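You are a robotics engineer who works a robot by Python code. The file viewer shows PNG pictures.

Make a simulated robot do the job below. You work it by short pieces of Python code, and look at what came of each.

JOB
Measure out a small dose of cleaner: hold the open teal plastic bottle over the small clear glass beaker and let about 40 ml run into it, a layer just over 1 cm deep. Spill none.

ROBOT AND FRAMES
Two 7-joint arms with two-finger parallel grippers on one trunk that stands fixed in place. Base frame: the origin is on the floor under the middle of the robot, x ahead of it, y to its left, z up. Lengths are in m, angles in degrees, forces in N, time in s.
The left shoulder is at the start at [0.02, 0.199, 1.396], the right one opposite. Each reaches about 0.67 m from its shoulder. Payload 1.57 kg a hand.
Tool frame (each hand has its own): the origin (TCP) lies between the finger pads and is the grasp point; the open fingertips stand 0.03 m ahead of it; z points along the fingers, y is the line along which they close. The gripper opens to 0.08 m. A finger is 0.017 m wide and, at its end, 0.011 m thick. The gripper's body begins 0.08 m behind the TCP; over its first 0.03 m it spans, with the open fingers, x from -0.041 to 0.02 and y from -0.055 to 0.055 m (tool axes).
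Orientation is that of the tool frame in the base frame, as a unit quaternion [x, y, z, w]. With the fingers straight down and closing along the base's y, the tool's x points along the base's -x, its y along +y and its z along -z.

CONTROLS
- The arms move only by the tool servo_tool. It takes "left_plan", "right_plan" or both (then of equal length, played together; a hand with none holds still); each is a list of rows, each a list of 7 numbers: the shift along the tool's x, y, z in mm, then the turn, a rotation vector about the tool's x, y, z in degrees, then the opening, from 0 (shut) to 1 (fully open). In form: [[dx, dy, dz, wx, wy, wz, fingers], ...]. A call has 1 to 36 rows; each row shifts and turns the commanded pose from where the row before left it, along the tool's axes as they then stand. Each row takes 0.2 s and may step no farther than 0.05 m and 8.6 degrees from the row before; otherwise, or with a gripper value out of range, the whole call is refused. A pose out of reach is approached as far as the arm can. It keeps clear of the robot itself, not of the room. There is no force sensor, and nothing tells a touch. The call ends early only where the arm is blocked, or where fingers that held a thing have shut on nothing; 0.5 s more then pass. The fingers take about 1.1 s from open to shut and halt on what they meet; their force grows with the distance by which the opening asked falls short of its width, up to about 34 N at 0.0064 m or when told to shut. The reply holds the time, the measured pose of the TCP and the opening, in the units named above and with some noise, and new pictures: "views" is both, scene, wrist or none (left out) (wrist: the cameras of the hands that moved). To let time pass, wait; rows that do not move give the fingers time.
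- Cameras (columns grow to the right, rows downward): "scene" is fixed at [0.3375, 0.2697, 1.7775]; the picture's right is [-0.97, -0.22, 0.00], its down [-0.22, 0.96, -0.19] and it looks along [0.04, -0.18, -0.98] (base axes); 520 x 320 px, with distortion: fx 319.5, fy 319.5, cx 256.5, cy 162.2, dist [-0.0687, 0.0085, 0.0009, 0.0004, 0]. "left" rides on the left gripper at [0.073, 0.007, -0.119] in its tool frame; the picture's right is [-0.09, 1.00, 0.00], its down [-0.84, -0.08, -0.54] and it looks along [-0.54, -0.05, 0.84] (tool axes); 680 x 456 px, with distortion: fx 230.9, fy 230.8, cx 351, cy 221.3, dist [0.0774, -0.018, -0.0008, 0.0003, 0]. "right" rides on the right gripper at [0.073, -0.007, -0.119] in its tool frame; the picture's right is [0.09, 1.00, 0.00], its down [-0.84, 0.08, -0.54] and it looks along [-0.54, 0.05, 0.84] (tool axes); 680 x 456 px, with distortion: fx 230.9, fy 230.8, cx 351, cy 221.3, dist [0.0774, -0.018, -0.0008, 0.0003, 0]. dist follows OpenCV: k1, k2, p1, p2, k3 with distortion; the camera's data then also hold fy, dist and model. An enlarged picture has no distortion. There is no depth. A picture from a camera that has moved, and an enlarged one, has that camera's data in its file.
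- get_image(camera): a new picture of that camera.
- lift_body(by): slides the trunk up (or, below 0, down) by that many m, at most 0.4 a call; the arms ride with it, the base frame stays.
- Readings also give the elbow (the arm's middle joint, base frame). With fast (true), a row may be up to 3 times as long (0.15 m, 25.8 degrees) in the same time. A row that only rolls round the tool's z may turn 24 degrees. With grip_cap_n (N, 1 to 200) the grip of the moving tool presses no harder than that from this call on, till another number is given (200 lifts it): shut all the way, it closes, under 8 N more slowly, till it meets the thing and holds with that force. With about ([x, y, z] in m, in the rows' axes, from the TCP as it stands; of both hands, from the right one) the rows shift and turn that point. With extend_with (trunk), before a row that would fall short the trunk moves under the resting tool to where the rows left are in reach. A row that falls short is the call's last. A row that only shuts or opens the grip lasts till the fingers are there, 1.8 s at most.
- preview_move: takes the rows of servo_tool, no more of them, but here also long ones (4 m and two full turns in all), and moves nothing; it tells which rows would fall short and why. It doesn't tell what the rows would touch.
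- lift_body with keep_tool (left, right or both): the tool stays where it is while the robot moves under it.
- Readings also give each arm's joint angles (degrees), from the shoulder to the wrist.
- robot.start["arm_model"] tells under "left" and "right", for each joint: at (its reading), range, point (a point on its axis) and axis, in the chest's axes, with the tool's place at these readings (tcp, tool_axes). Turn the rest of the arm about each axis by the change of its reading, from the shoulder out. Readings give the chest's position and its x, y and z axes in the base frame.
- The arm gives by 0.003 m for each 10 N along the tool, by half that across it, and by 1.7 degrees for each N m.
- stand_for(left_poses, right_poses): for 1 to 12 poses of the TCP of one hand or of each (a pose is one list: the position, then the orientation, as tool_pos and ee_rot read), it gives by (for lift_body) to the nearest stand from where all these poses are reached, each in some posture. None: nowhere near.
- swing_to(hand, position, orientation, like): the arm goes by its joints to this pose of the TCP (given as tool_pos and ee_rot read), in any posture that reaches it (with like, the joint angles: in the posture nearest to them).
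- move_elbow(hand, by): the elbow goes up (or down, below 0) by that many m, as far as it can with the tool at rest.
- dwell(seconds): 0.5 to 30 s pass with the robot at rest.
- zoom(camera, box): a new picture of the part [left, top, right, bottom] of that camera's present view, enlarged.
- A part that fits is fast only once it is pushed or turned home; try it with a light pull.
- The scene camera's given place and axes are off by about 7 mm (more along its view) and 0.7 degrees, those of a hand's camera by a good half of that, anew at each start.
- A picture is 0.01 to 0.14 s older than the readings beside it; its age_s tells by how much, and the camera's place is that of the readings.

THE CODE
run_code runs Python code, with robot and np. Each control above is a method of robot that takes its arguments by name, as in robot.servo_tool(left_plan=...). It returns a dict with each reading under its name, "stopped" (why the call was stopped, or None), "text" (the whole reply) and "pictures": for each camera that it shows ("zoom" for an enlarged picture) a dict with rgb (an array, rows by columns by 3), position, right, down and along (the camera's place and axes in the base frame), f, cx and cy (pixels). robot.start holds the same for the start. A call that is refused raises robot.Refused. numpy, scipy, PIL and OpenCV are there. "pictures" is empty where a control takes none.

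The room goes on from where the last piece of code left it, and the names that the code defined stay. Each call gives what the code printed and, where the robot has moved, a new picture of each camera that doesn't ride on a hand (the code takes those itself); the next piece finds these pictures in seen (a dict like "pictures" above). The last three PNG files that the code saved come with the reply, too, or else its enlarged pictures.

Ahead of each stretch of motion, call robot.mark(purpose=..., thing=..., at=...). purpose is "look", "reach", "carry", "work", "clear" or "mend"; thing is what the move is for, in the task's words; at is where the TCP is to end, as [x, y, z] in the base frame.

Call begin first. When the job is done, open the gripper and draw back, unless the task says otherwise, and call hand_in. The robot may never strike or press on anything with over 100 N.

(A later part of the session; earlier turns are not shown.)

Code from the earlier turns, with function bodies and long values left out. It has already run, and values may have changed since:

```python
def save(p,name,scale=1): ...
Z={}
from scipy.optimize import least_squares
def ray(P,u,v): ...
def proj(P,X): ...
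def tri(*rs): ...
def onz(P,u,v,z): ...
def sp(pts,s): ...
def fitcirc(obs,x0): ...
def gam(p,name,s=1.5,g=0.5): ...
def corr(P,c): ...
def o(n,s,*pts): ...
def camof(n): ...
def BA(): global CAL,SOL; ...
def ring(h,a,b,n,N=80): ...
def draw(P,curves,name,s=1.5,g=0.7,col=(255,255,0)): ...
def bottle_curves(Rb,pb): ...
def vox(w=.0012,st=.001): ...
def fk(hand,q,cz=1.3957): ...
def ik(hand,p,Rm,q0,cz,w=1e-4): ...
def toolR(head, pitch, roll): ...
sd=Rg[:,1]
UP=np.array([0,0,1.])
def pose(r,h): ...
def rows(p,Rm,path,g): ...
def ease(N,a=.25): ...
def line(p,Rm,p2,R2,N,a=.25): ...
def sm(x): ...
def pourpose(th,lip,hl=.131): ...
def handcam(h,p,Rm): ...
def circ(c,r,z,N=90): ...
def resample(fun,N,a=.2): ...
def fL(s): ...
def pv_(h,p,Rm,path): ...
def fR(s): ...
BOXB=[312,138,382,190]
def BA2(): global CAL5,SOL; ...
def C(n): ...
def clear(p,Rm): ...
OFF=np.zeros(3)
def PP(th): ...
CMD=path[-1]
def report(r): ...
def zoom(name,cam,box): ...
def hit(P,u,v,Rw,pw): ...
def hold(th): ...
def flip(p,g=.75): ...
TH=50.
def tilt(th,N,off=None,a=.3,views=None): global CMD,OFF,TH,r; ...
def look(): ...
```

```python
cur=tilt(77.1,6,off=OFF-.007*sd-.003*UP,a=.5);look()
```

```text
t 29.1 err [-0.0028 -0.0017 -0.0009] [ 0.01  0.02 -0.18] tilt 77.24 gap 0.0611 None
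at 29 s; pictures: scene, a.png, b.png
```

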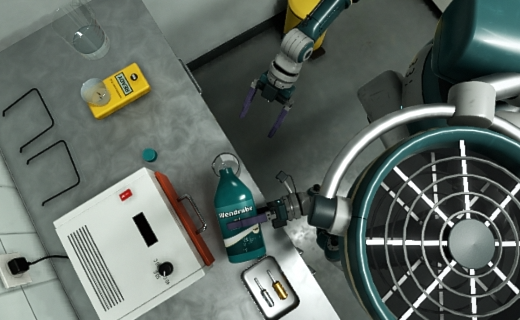

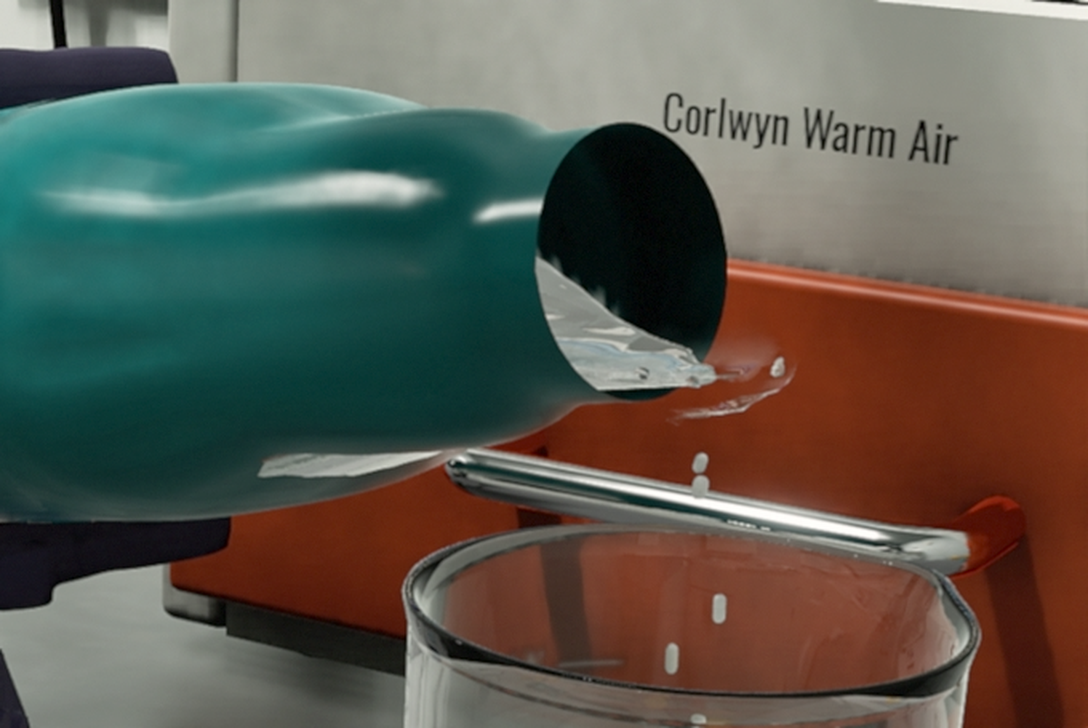

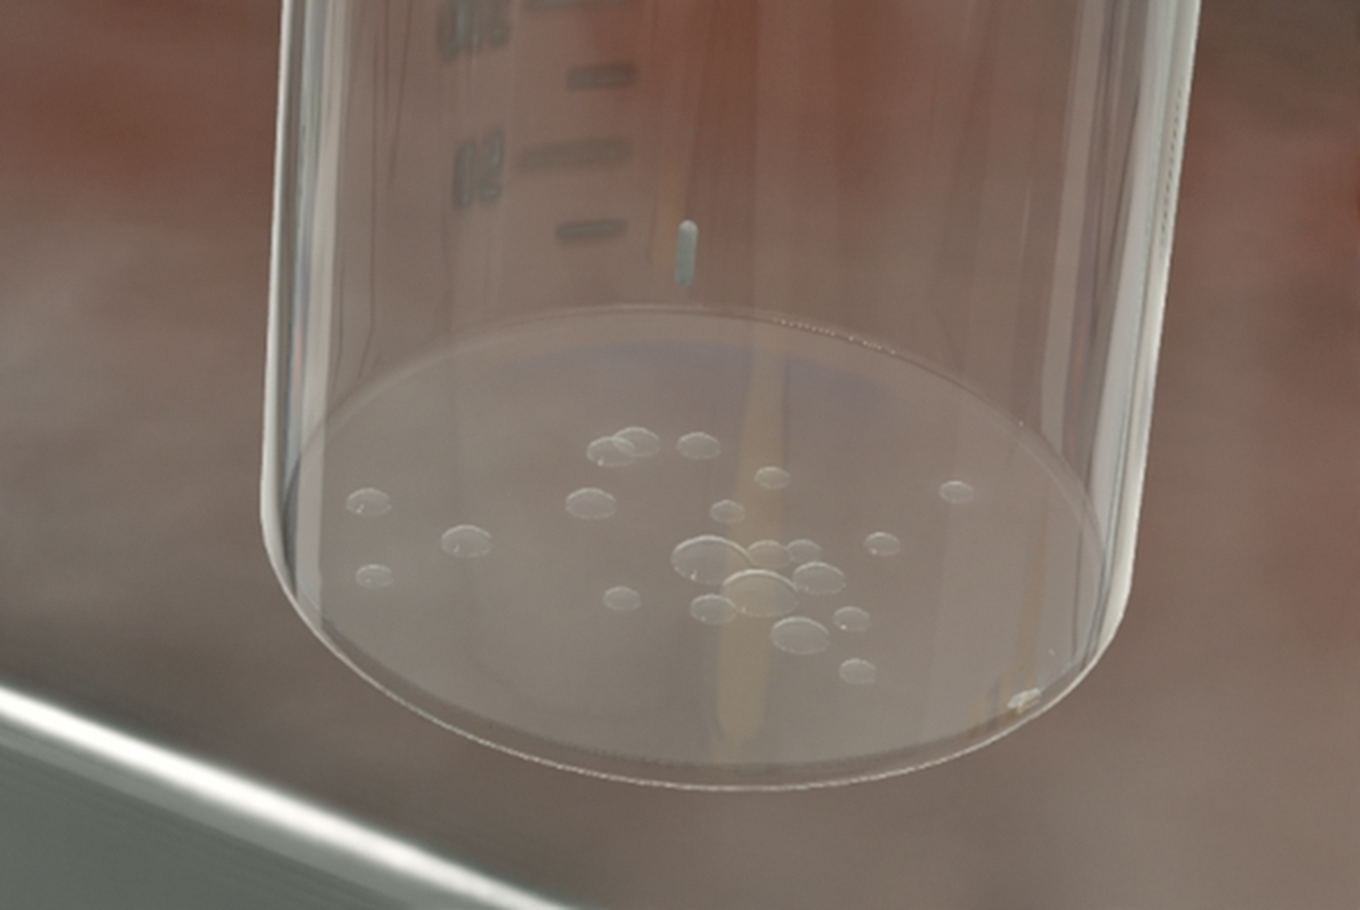

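```python
cur=tilt(78.1,4,a=.5);look()
```

```text
t 34.4 err [-0.0029 -0.0001 -0.0015] [0.13 0.13 0.04] tilt 78.46 gap 0.0611 None
at 35 s; pictures: scene, a.png, b.png
```

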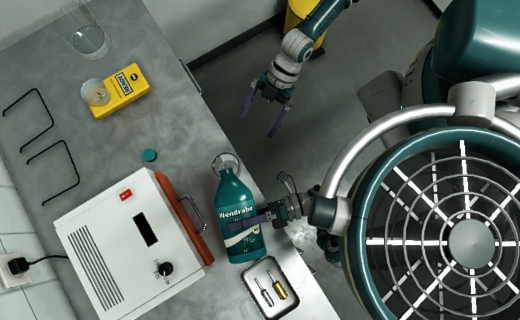

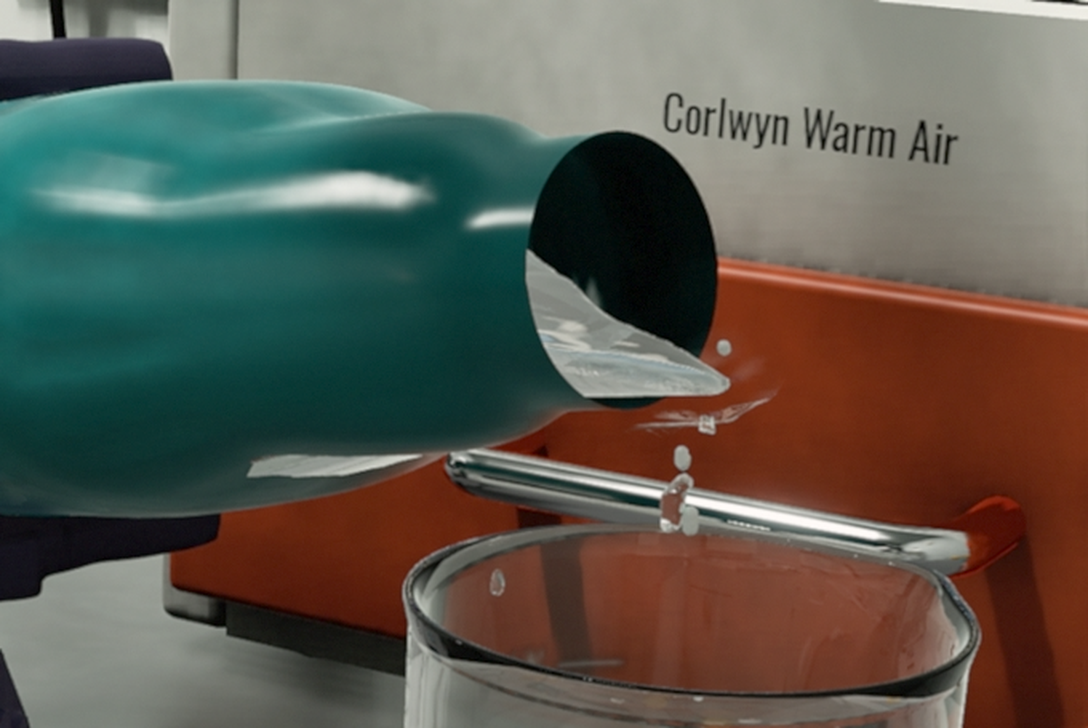

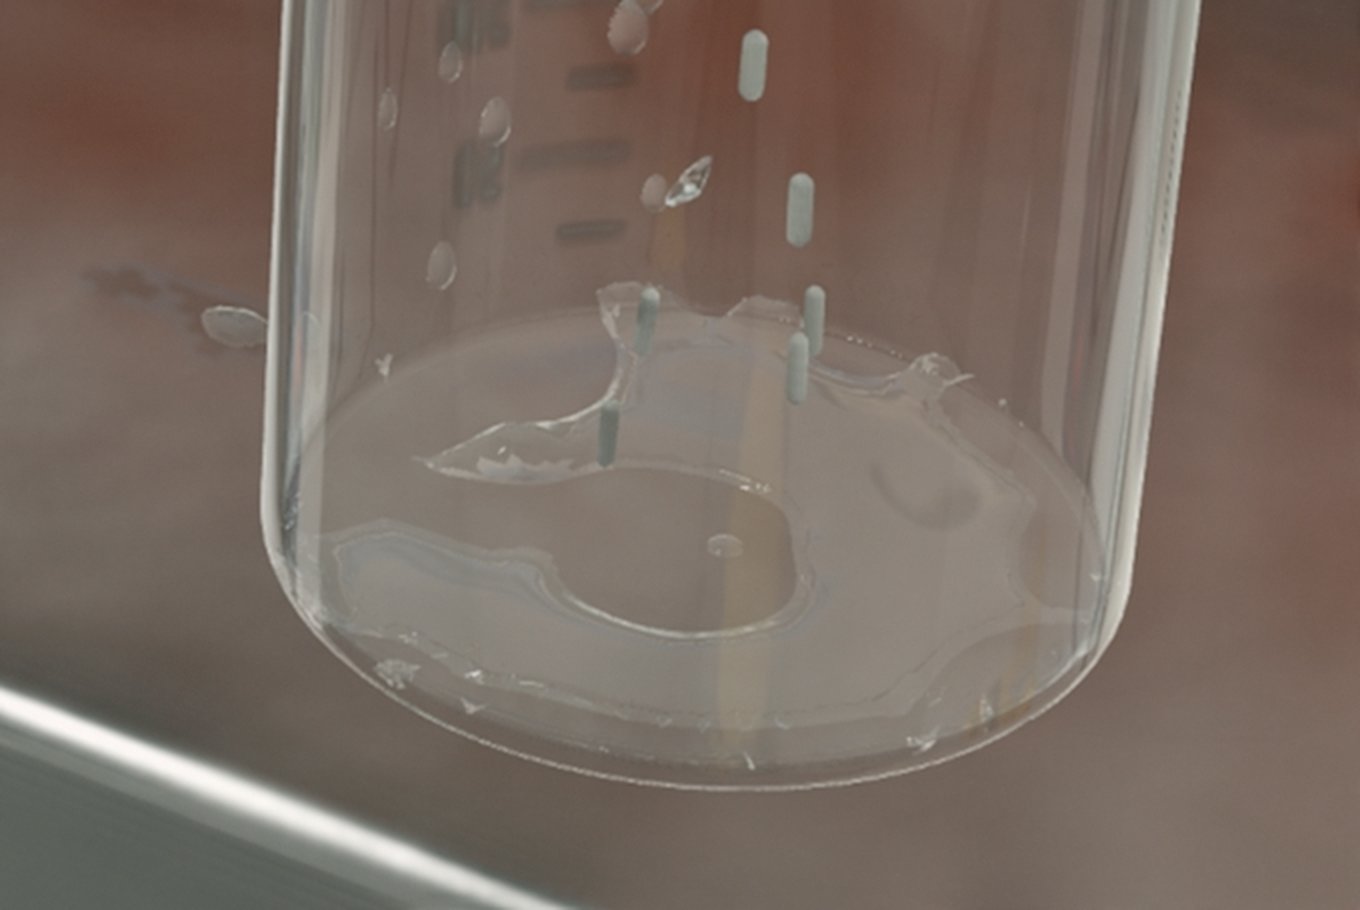

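```python
cur=tilt(78.3,5,off=OFF+.014*sd+.002*UP,a=.5)
zoom('r_A','right',[300,135,420,265]);look();save({'rgb':flip(Z['r_A'])},'c.png',2)
```

```text
t 39.7 err [-0.001  -0.0002 -0.0017] [ 0.04  0.05 -0.31] tilt 78.3 gap 0.0611 None
at 40 s; pictures: scene, a.png, b.png, c.png
```

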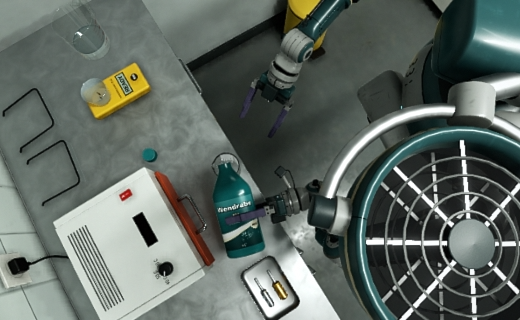

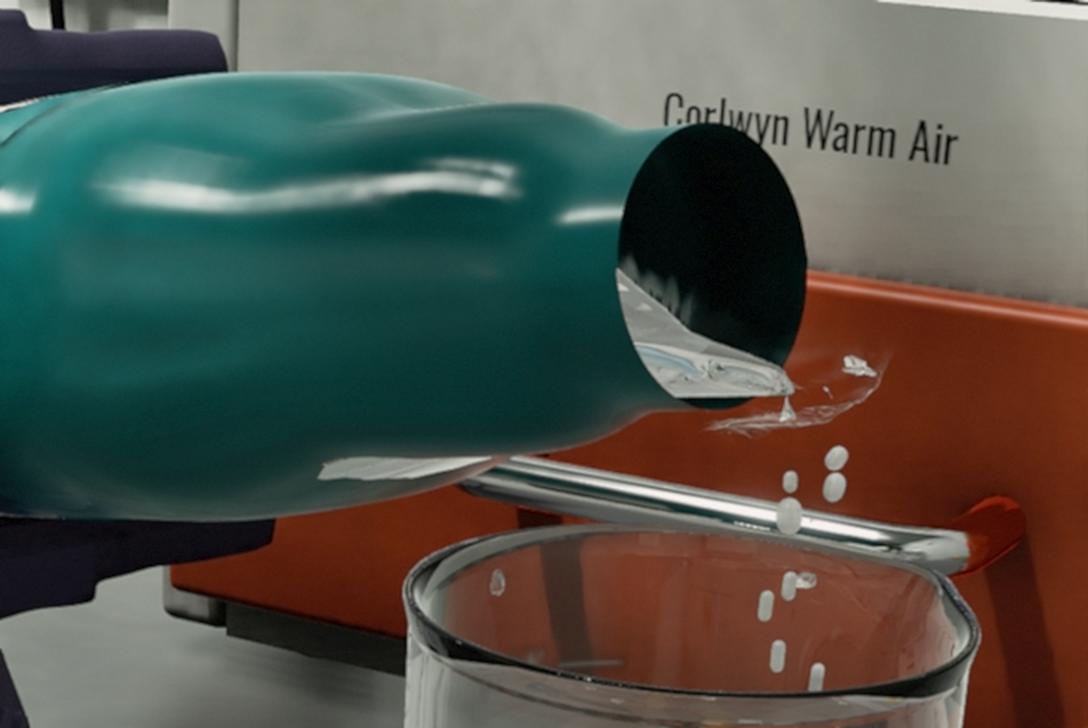

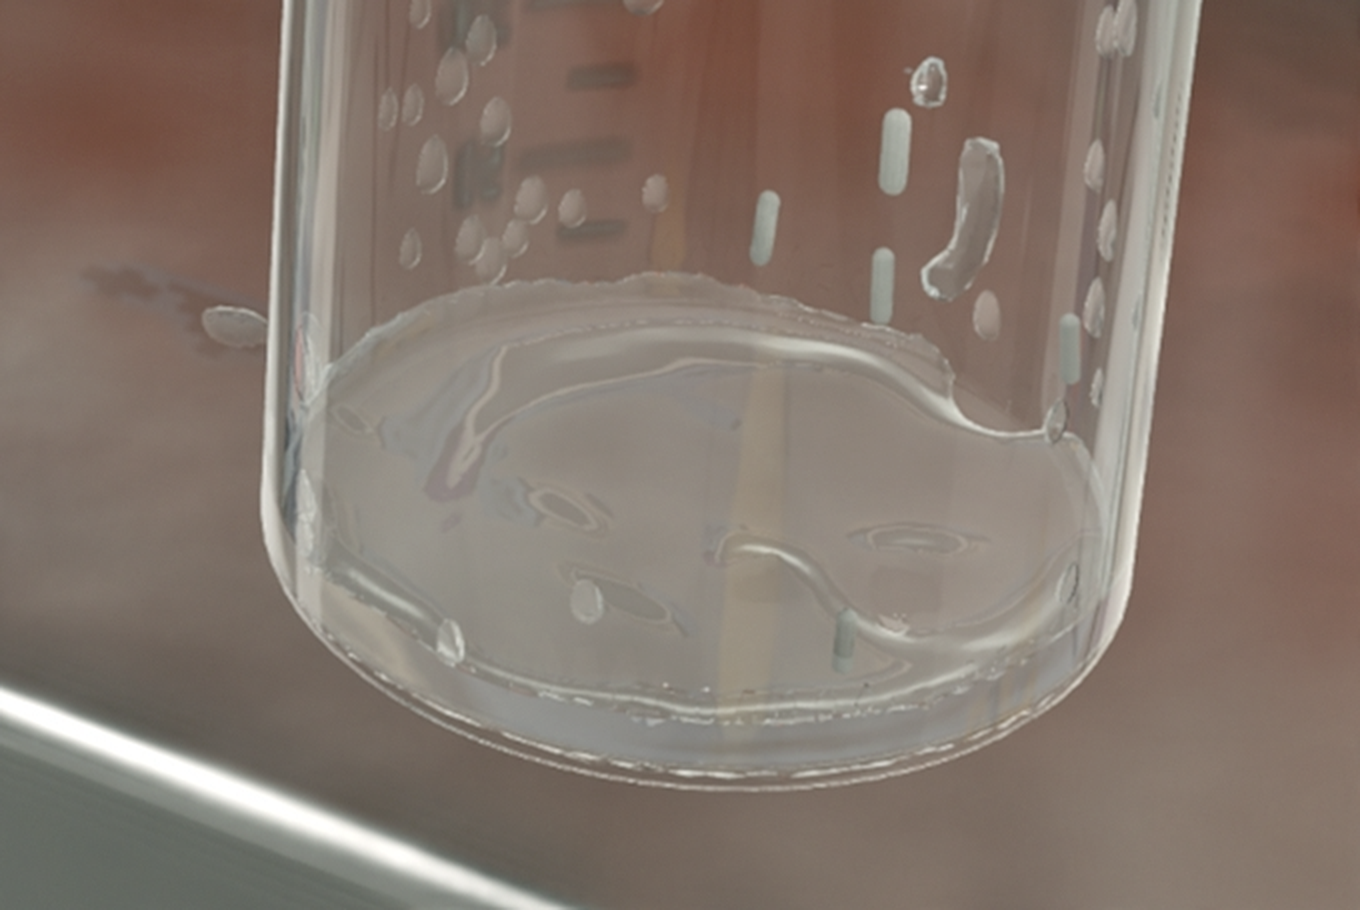

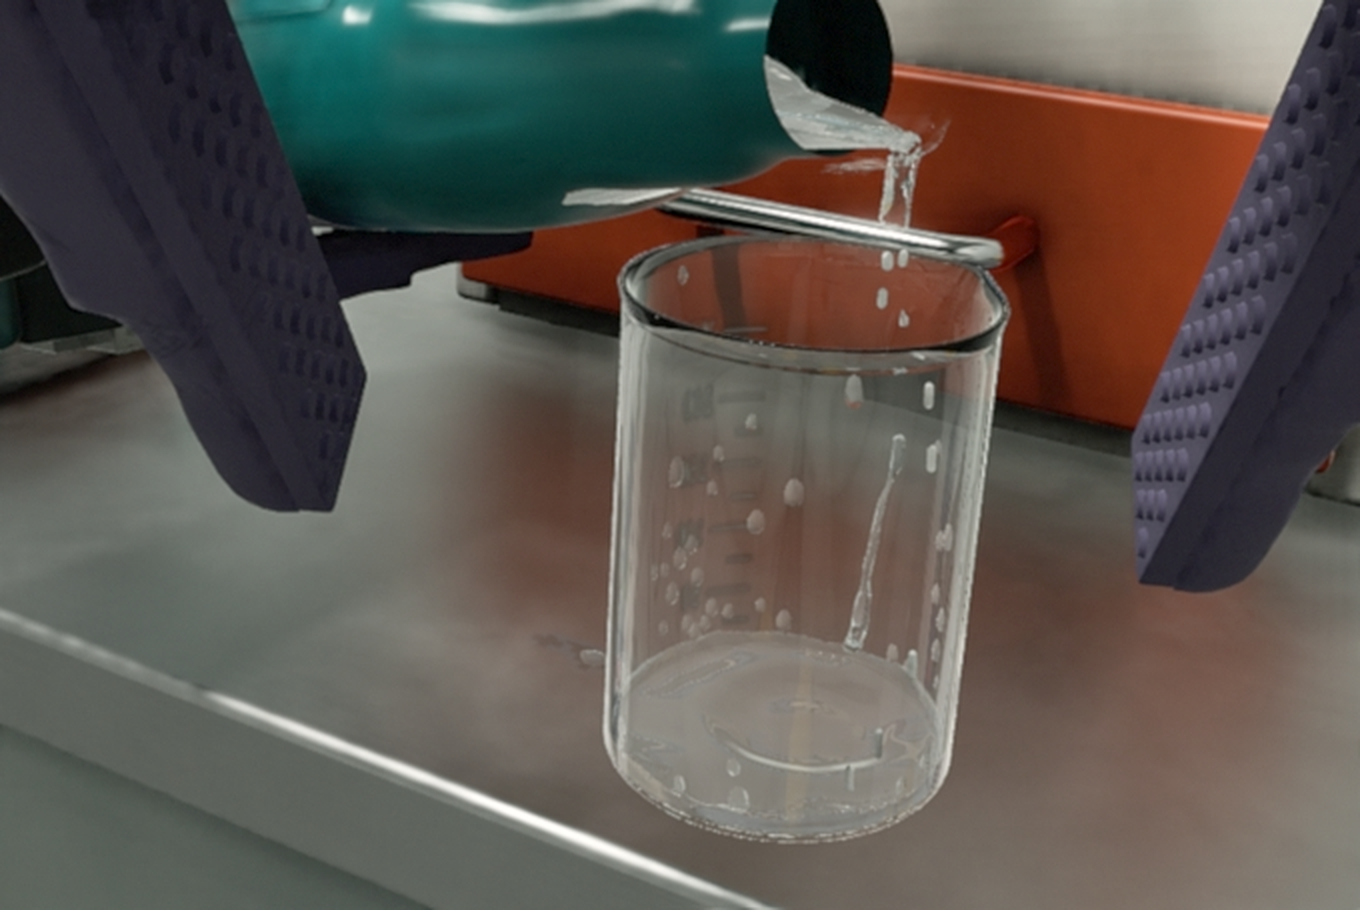

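```python
cur=tilt(78.7,4,a=.5)
zoom('r_A','right',[300,135,420,265]);zoom('r_B','right',BOXB);save({'rgb':flip(Z['r_A'])},'c.png',2);save({'rgb':flip(Z['r_B'])},'b.png',2)
```

```text
t 44.9 err [-0.0012 -0.0006 -0.0024] [ 0.17  0.02 -0.44] tilt 78.57 gap 0.0611 None
at 45 s; pictures: scene, c.png, b.png
```

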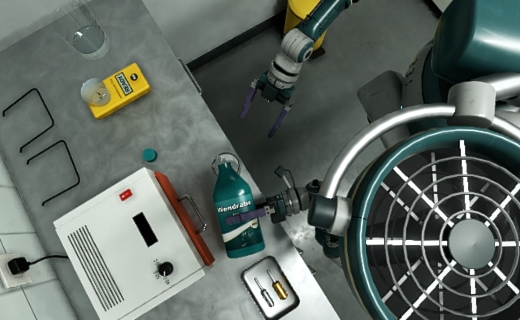

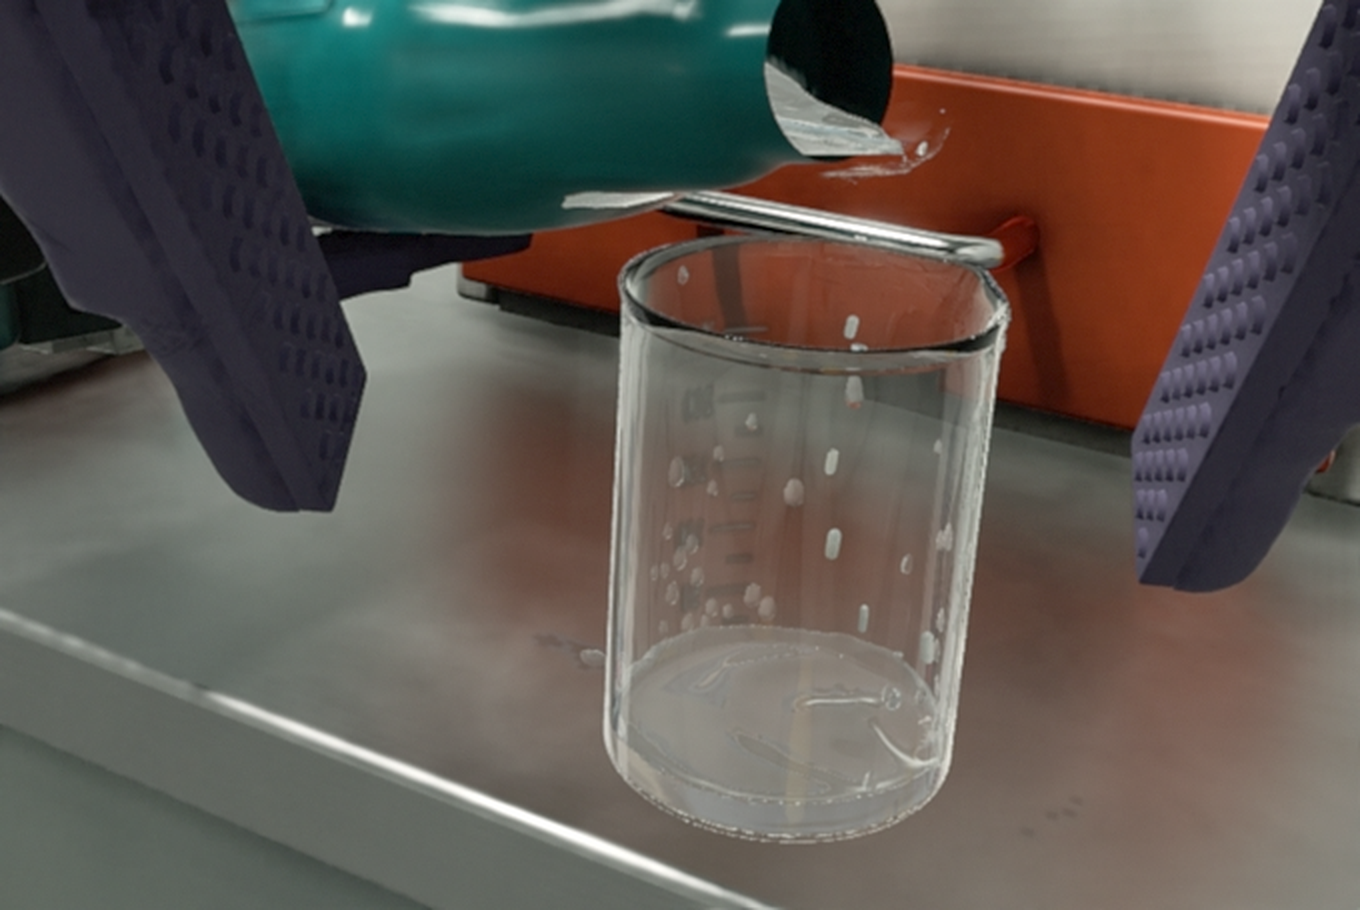

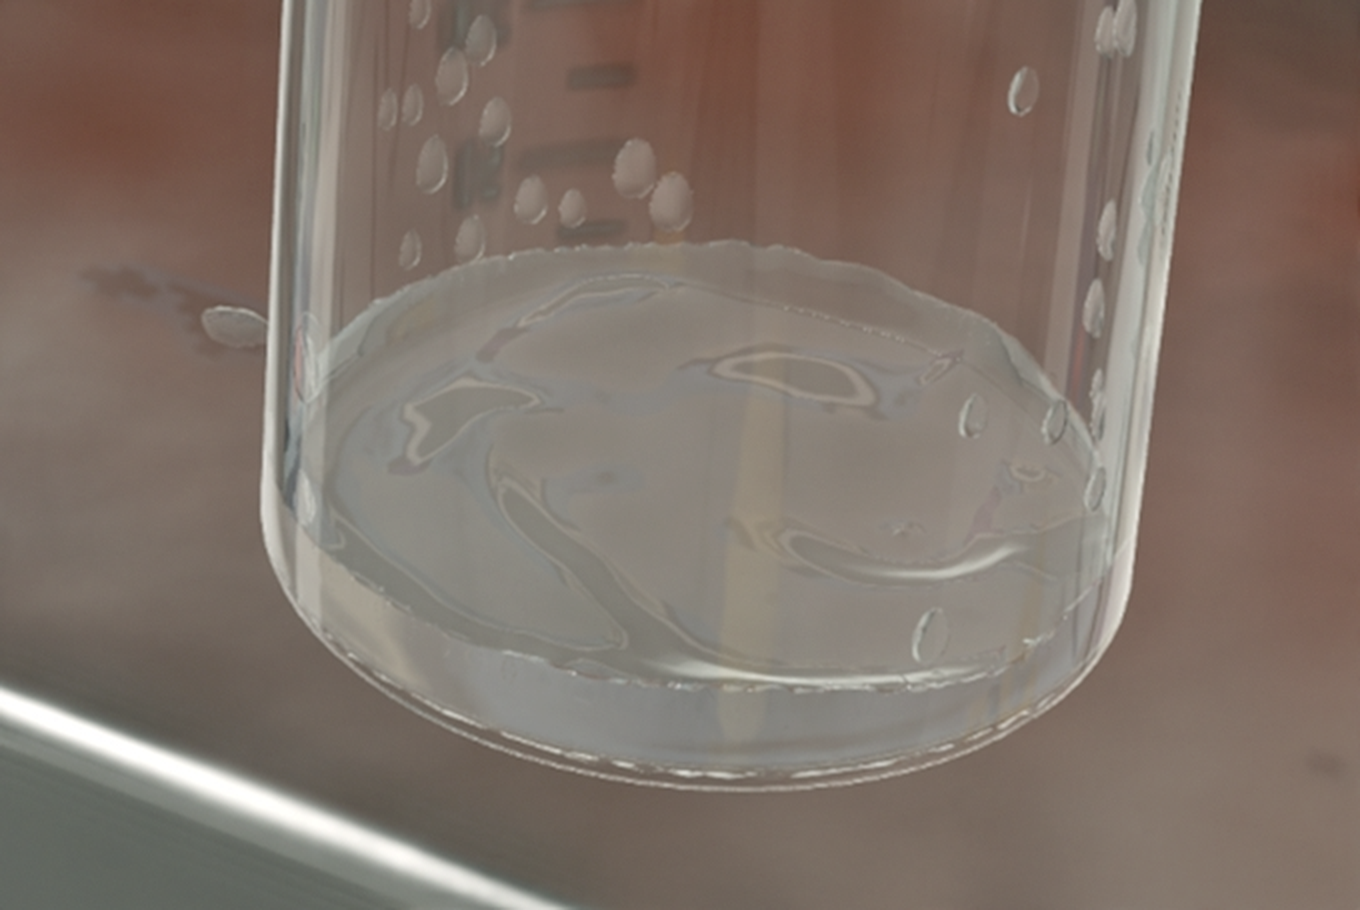

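```python
def look2():
    zoom('r_B','right',BOXB);zoom('r_A','right',[300,135,420,265]);save({'rgb':flip(Z['r_A'])},'c.png',2);save({'rgb':flip(Z['r_B'])},'b.png',2)
cur=tilt(78.95,6,off=OFF-.004*sd-.002*UP,a=.5);look2()
```

```text
t 50.4 err [-0.0021 -0.0011 -0.0018] [ 0.24  0.14 -0.37] tilt 78.9 gap 0.0611 None
at 51 s; pictures: scene, c.png, b.png
```

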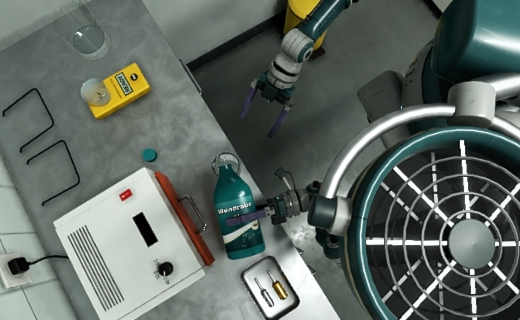

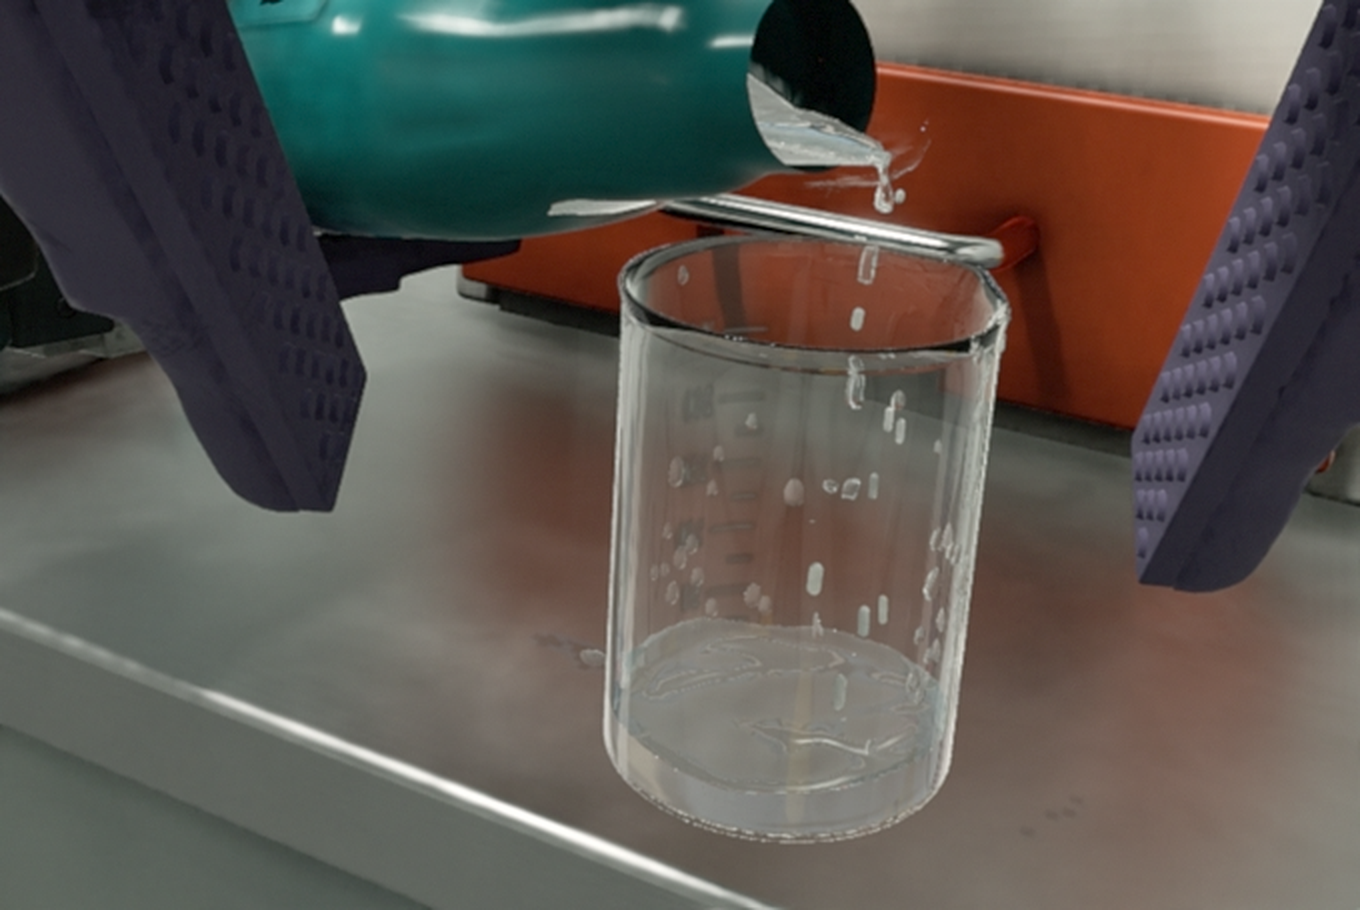

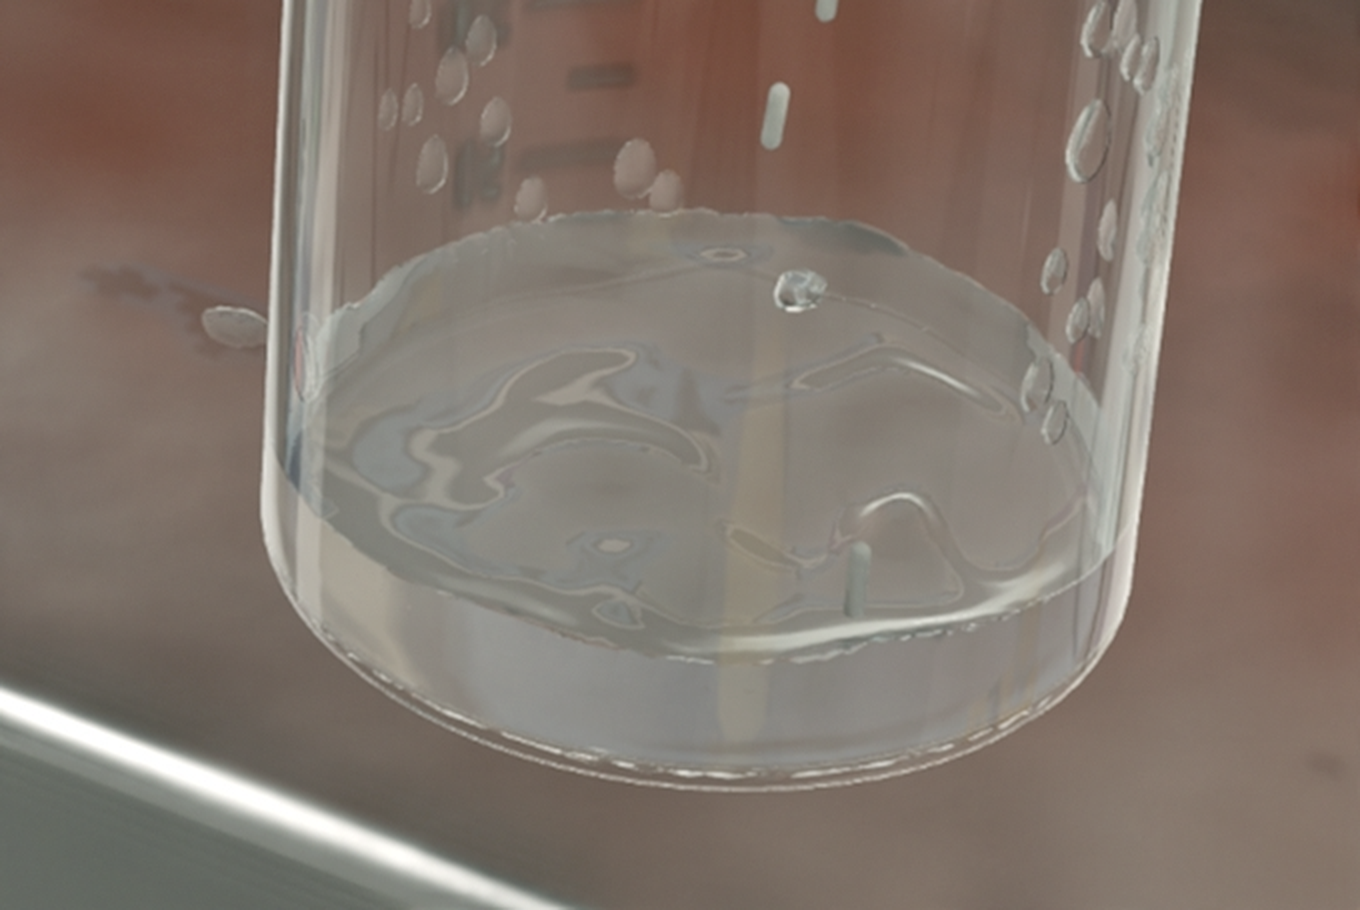

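```python
path=[CMD]*6+[PP(TH+(70-TH)*s) for s in ease(9,.5)]
r=robot.servo_tool(left_plan=rows(*CMD,path,0));CMD=path[-1];TH=70.
cur=report(r);look2()
```

```text
t 58.1 err [-0.0024 -0.0005 -0.0008] [-0.06  0.28 -0.18] tilt 70.14 gap 0.0611 None
at 58 s; pictures: scene, c.png, b.png
```

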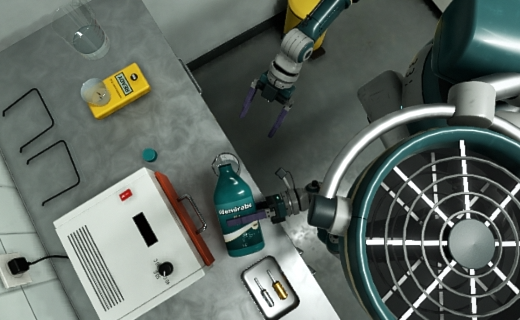

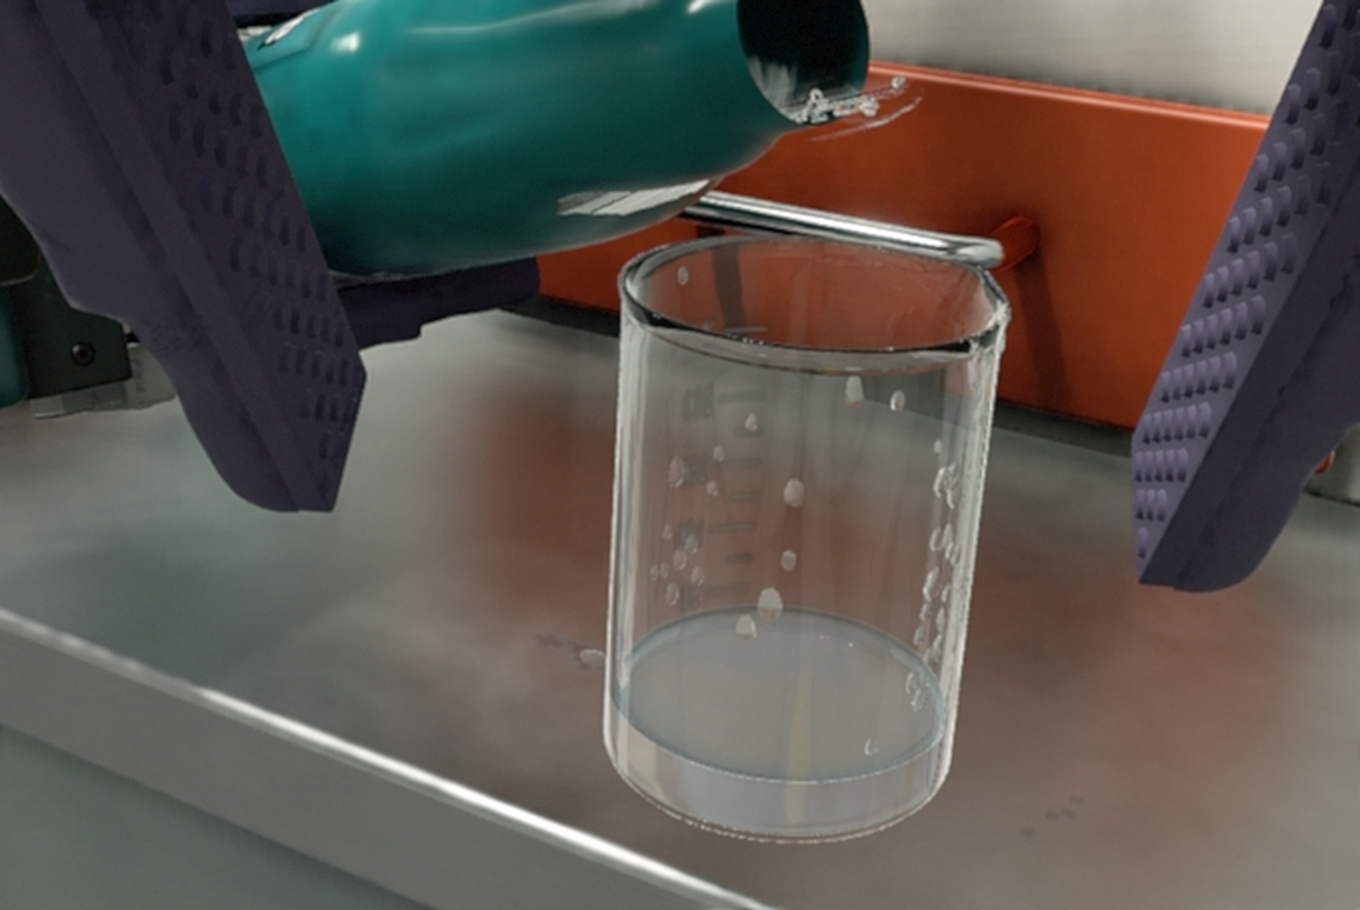

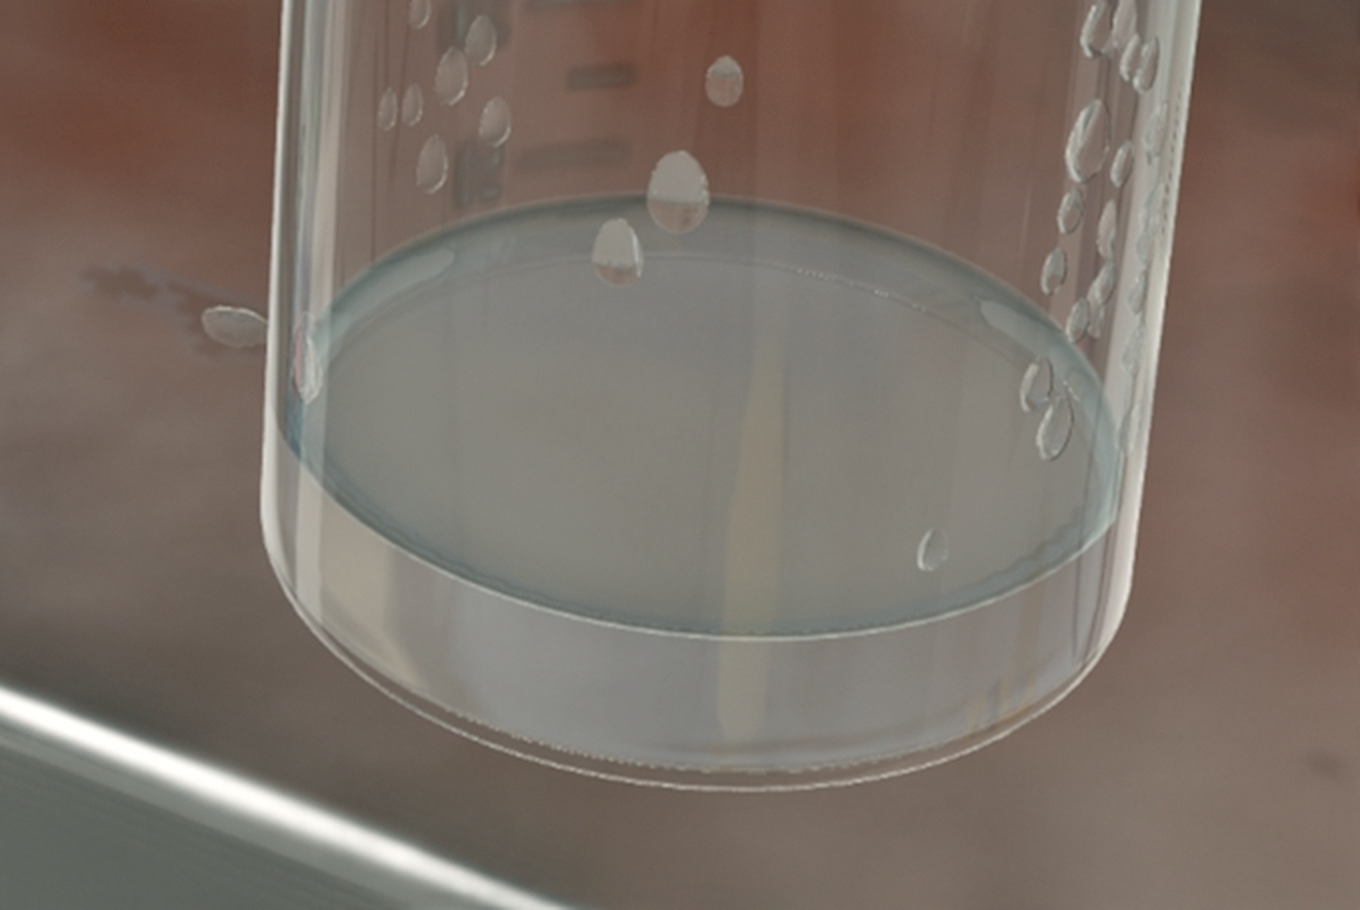

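```python
P=C('r_B')
def unf(pts,s=2): return [(679-u,454-v) for u,v in sp(pts,s)]
def fitc(pts,z=None,c=None):
    def res(x):
        cc,zz,rr=(x[:2],z,x[2]) if c is None else (c,x[0],x[1])
        return [np.hypot(*(onz(P,u,v,zz)[:2]-cc))-rr for u,v in pts]
    s=least_squares(res,[.448,.155,.033] if c is None else [.87,.032],x_scale=.001,xtol=1e-12,ftol=1e-12,gtol=1e-15);return s.x,np.abs(s.fun).max()
base=sp([(620,105),(440,130),(300,203),(800,127),(960,193),(1070,290)],2)
top=unf([(745,638),(600,622),(450,577),(350,513),(900,625),(1030,583),(600,194),(760,200),(880,227),(1000,283),(450,220),(360,268),(277,400)])
floor=unf([(660,305),(500,324),(800,325),(900,355),(1020,422),(380,380),(745,771),(560,748),(460,714),(900,757),(1000,727)])
for z in (.870,.872,.874): print('top',z,fitc(top,z=z))
(c0),e=fitc(floor,z=.8605);print('floor',c0,e)
print('top same axis',fitc(top,c=c0[:2]))
def wallz(uv,rad,far=True):
    o_,d=ray(P,*uv);a=d[:2]@d[:2];b=(o_[:2]-c0[:2])@d[:2];c=((o_[:2]-c0[:2])**2).sum()-rad**2
    return (o_+d*(-b+(1 if far else -1)*np.sqrt(b*b-a*c))/a)[2]
print('marks',[round(wallz(uv,.0335),4) for uv in unf([(592,231),(596,153),(602,76)])])
zoom('r_D','right',[338,160,366,184]);save({'rgb':flip(Z['r_D'])},'a.png',2)
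zoom('l_D','left',[500,0,680,150]);save(Z['l_D'],'b.png',2)
save(robot.get_image(camera='left')['pictures']['left'],'c.png',2)
```

```text
top 0.87 (array([0.44772309, 0.15511167, 0.03284274]), np.float64(0.00043640181202519307))
top 0.872 (array([0.44646616, 0.15196546, 0.03245035]), np.float64(0.0004311878684701842))
top 0.874 (array([0.44520922, 0.14881925, 0.03205796]), np.float64(0.0004259739243799715))
floor [0.44738241 0.15244674 0.03237092] 0.0007618513882571218
top same axis (array([0.87153617, 0.03263319]), np.float64(0.0009501758922086934))
marks [np.float64(0.8676), np.float64(0.8751), np.float64(0.8823)]
at 59 s; pictures: a.png, b.png, c.png
```

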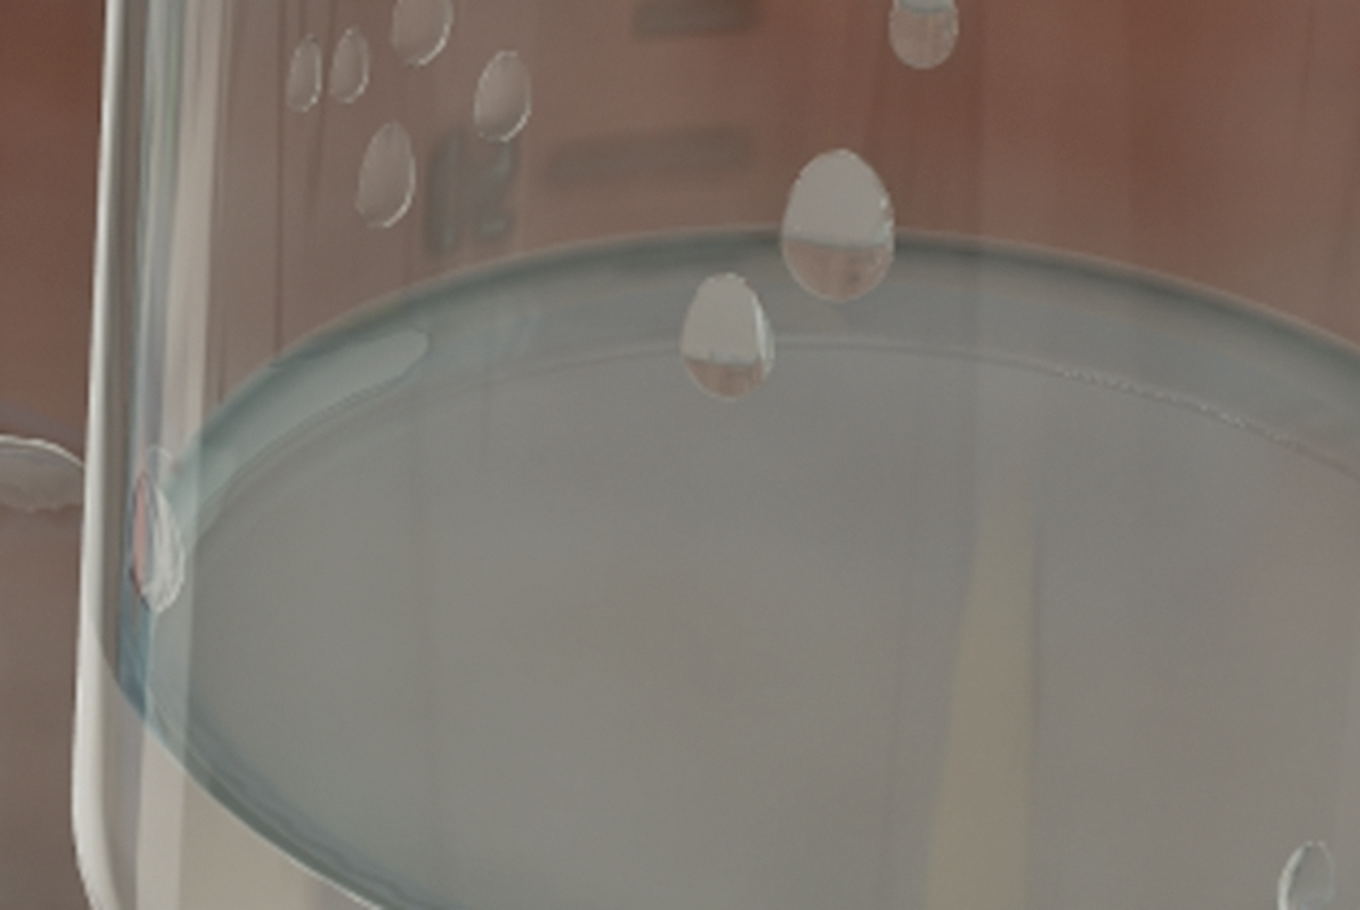

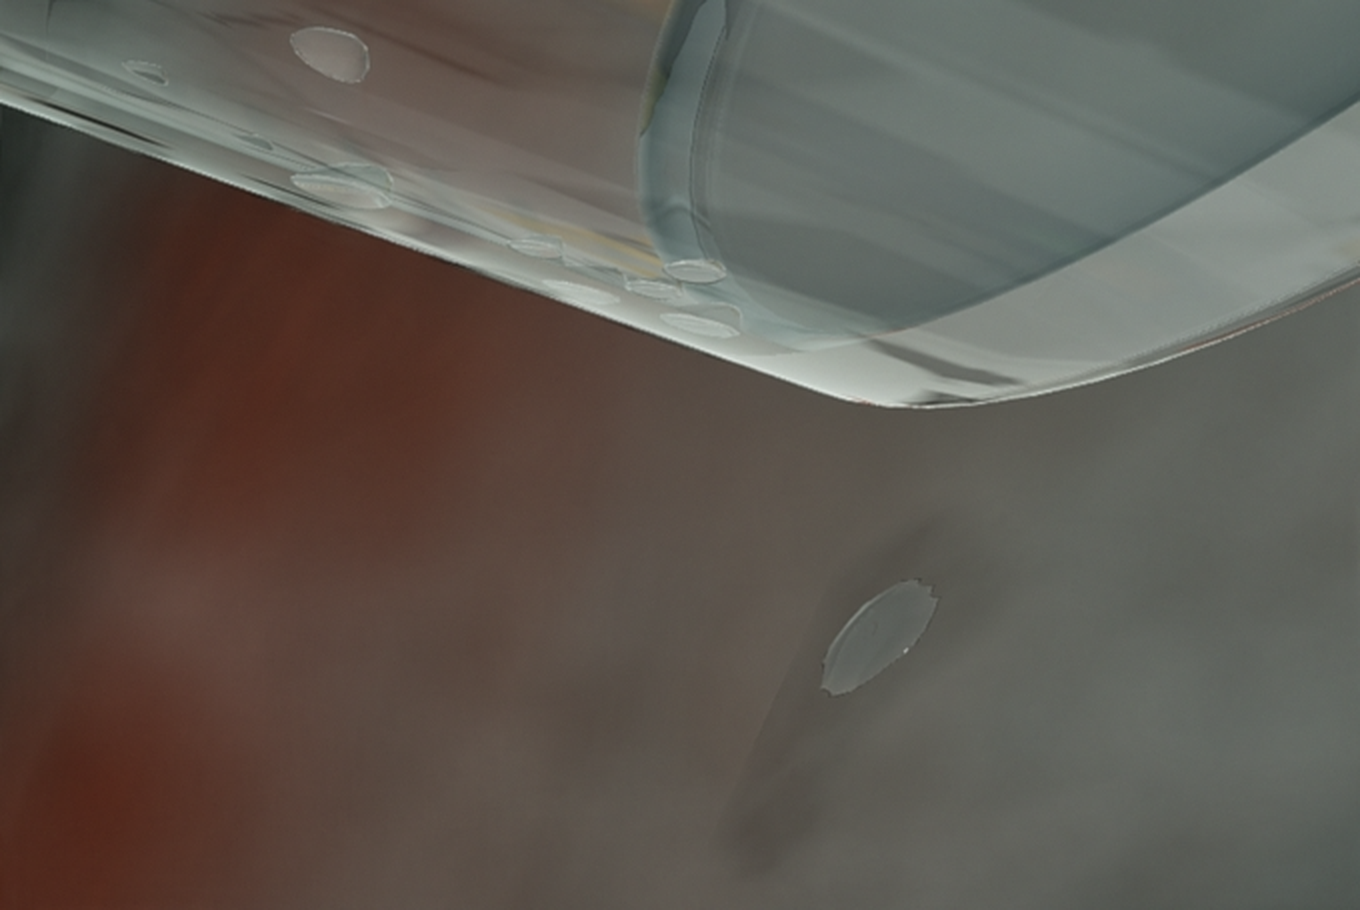

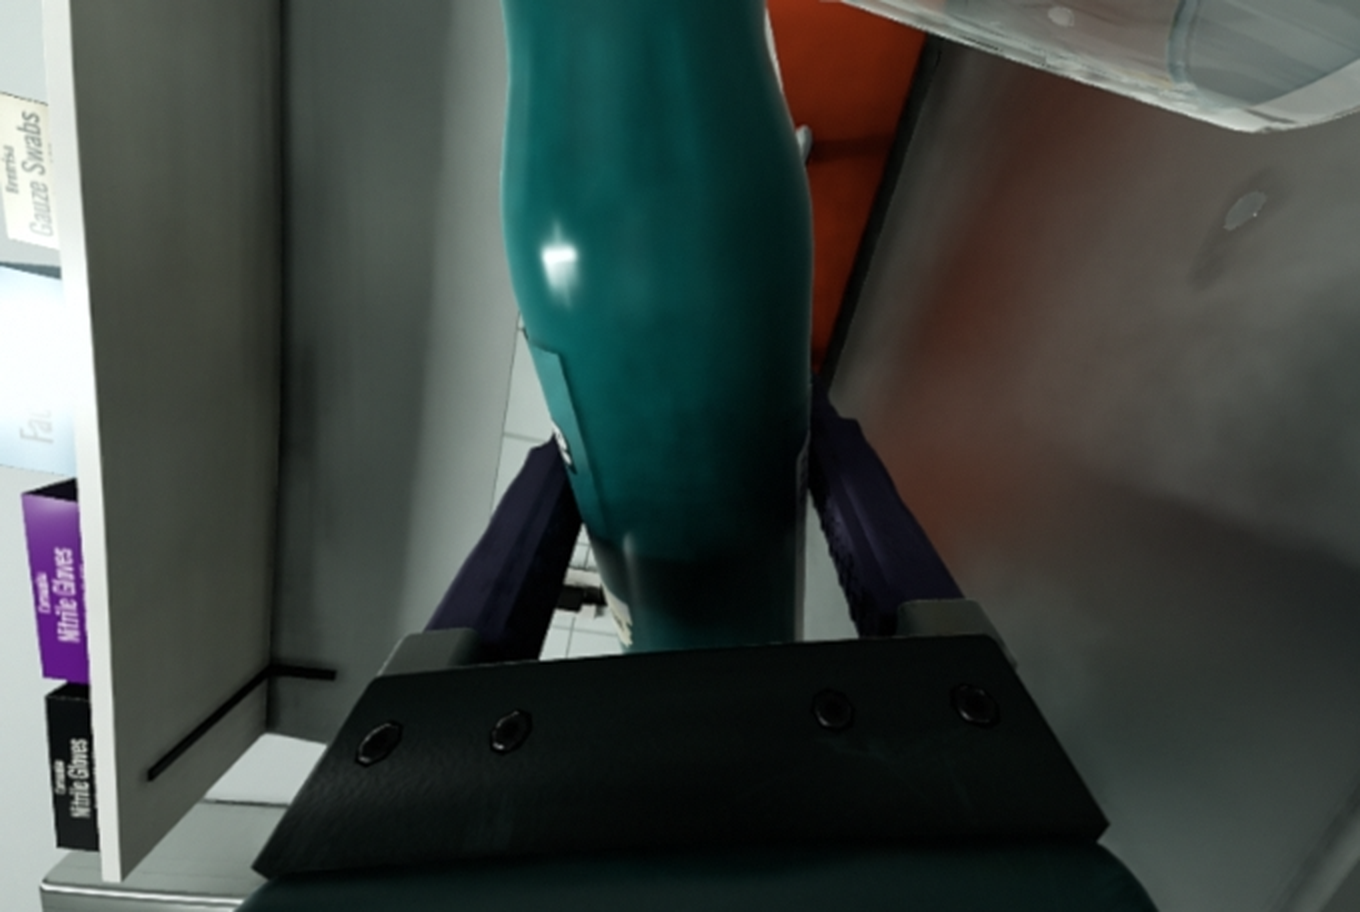

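```python
o0=OFF.copy();path=[]
t_=(np.arange(12)+1)/12;S_=1-(1-t_)**3*(1+3*t_)
for s in S_:
    OFF=o0-.002*sd*s;path.append(PP(70+9.1*s))
path+=[path[-1]]*14+[PP(79.1-9.1*s) for s in ease(9,.5)]
r=robot.servo_tool(left_plan=rows(*CMD,path,0));CMD=path[-1];TH=70.
cur=report(r);look2()
```

```text
t 66.0 err [-0.0017 -0.0005 -0.0006] [ 0.12  0.09 -0.08] tilt 70.23 gap 0.0611 None
at 66 s; pictures: scene, c.png, b.png
```

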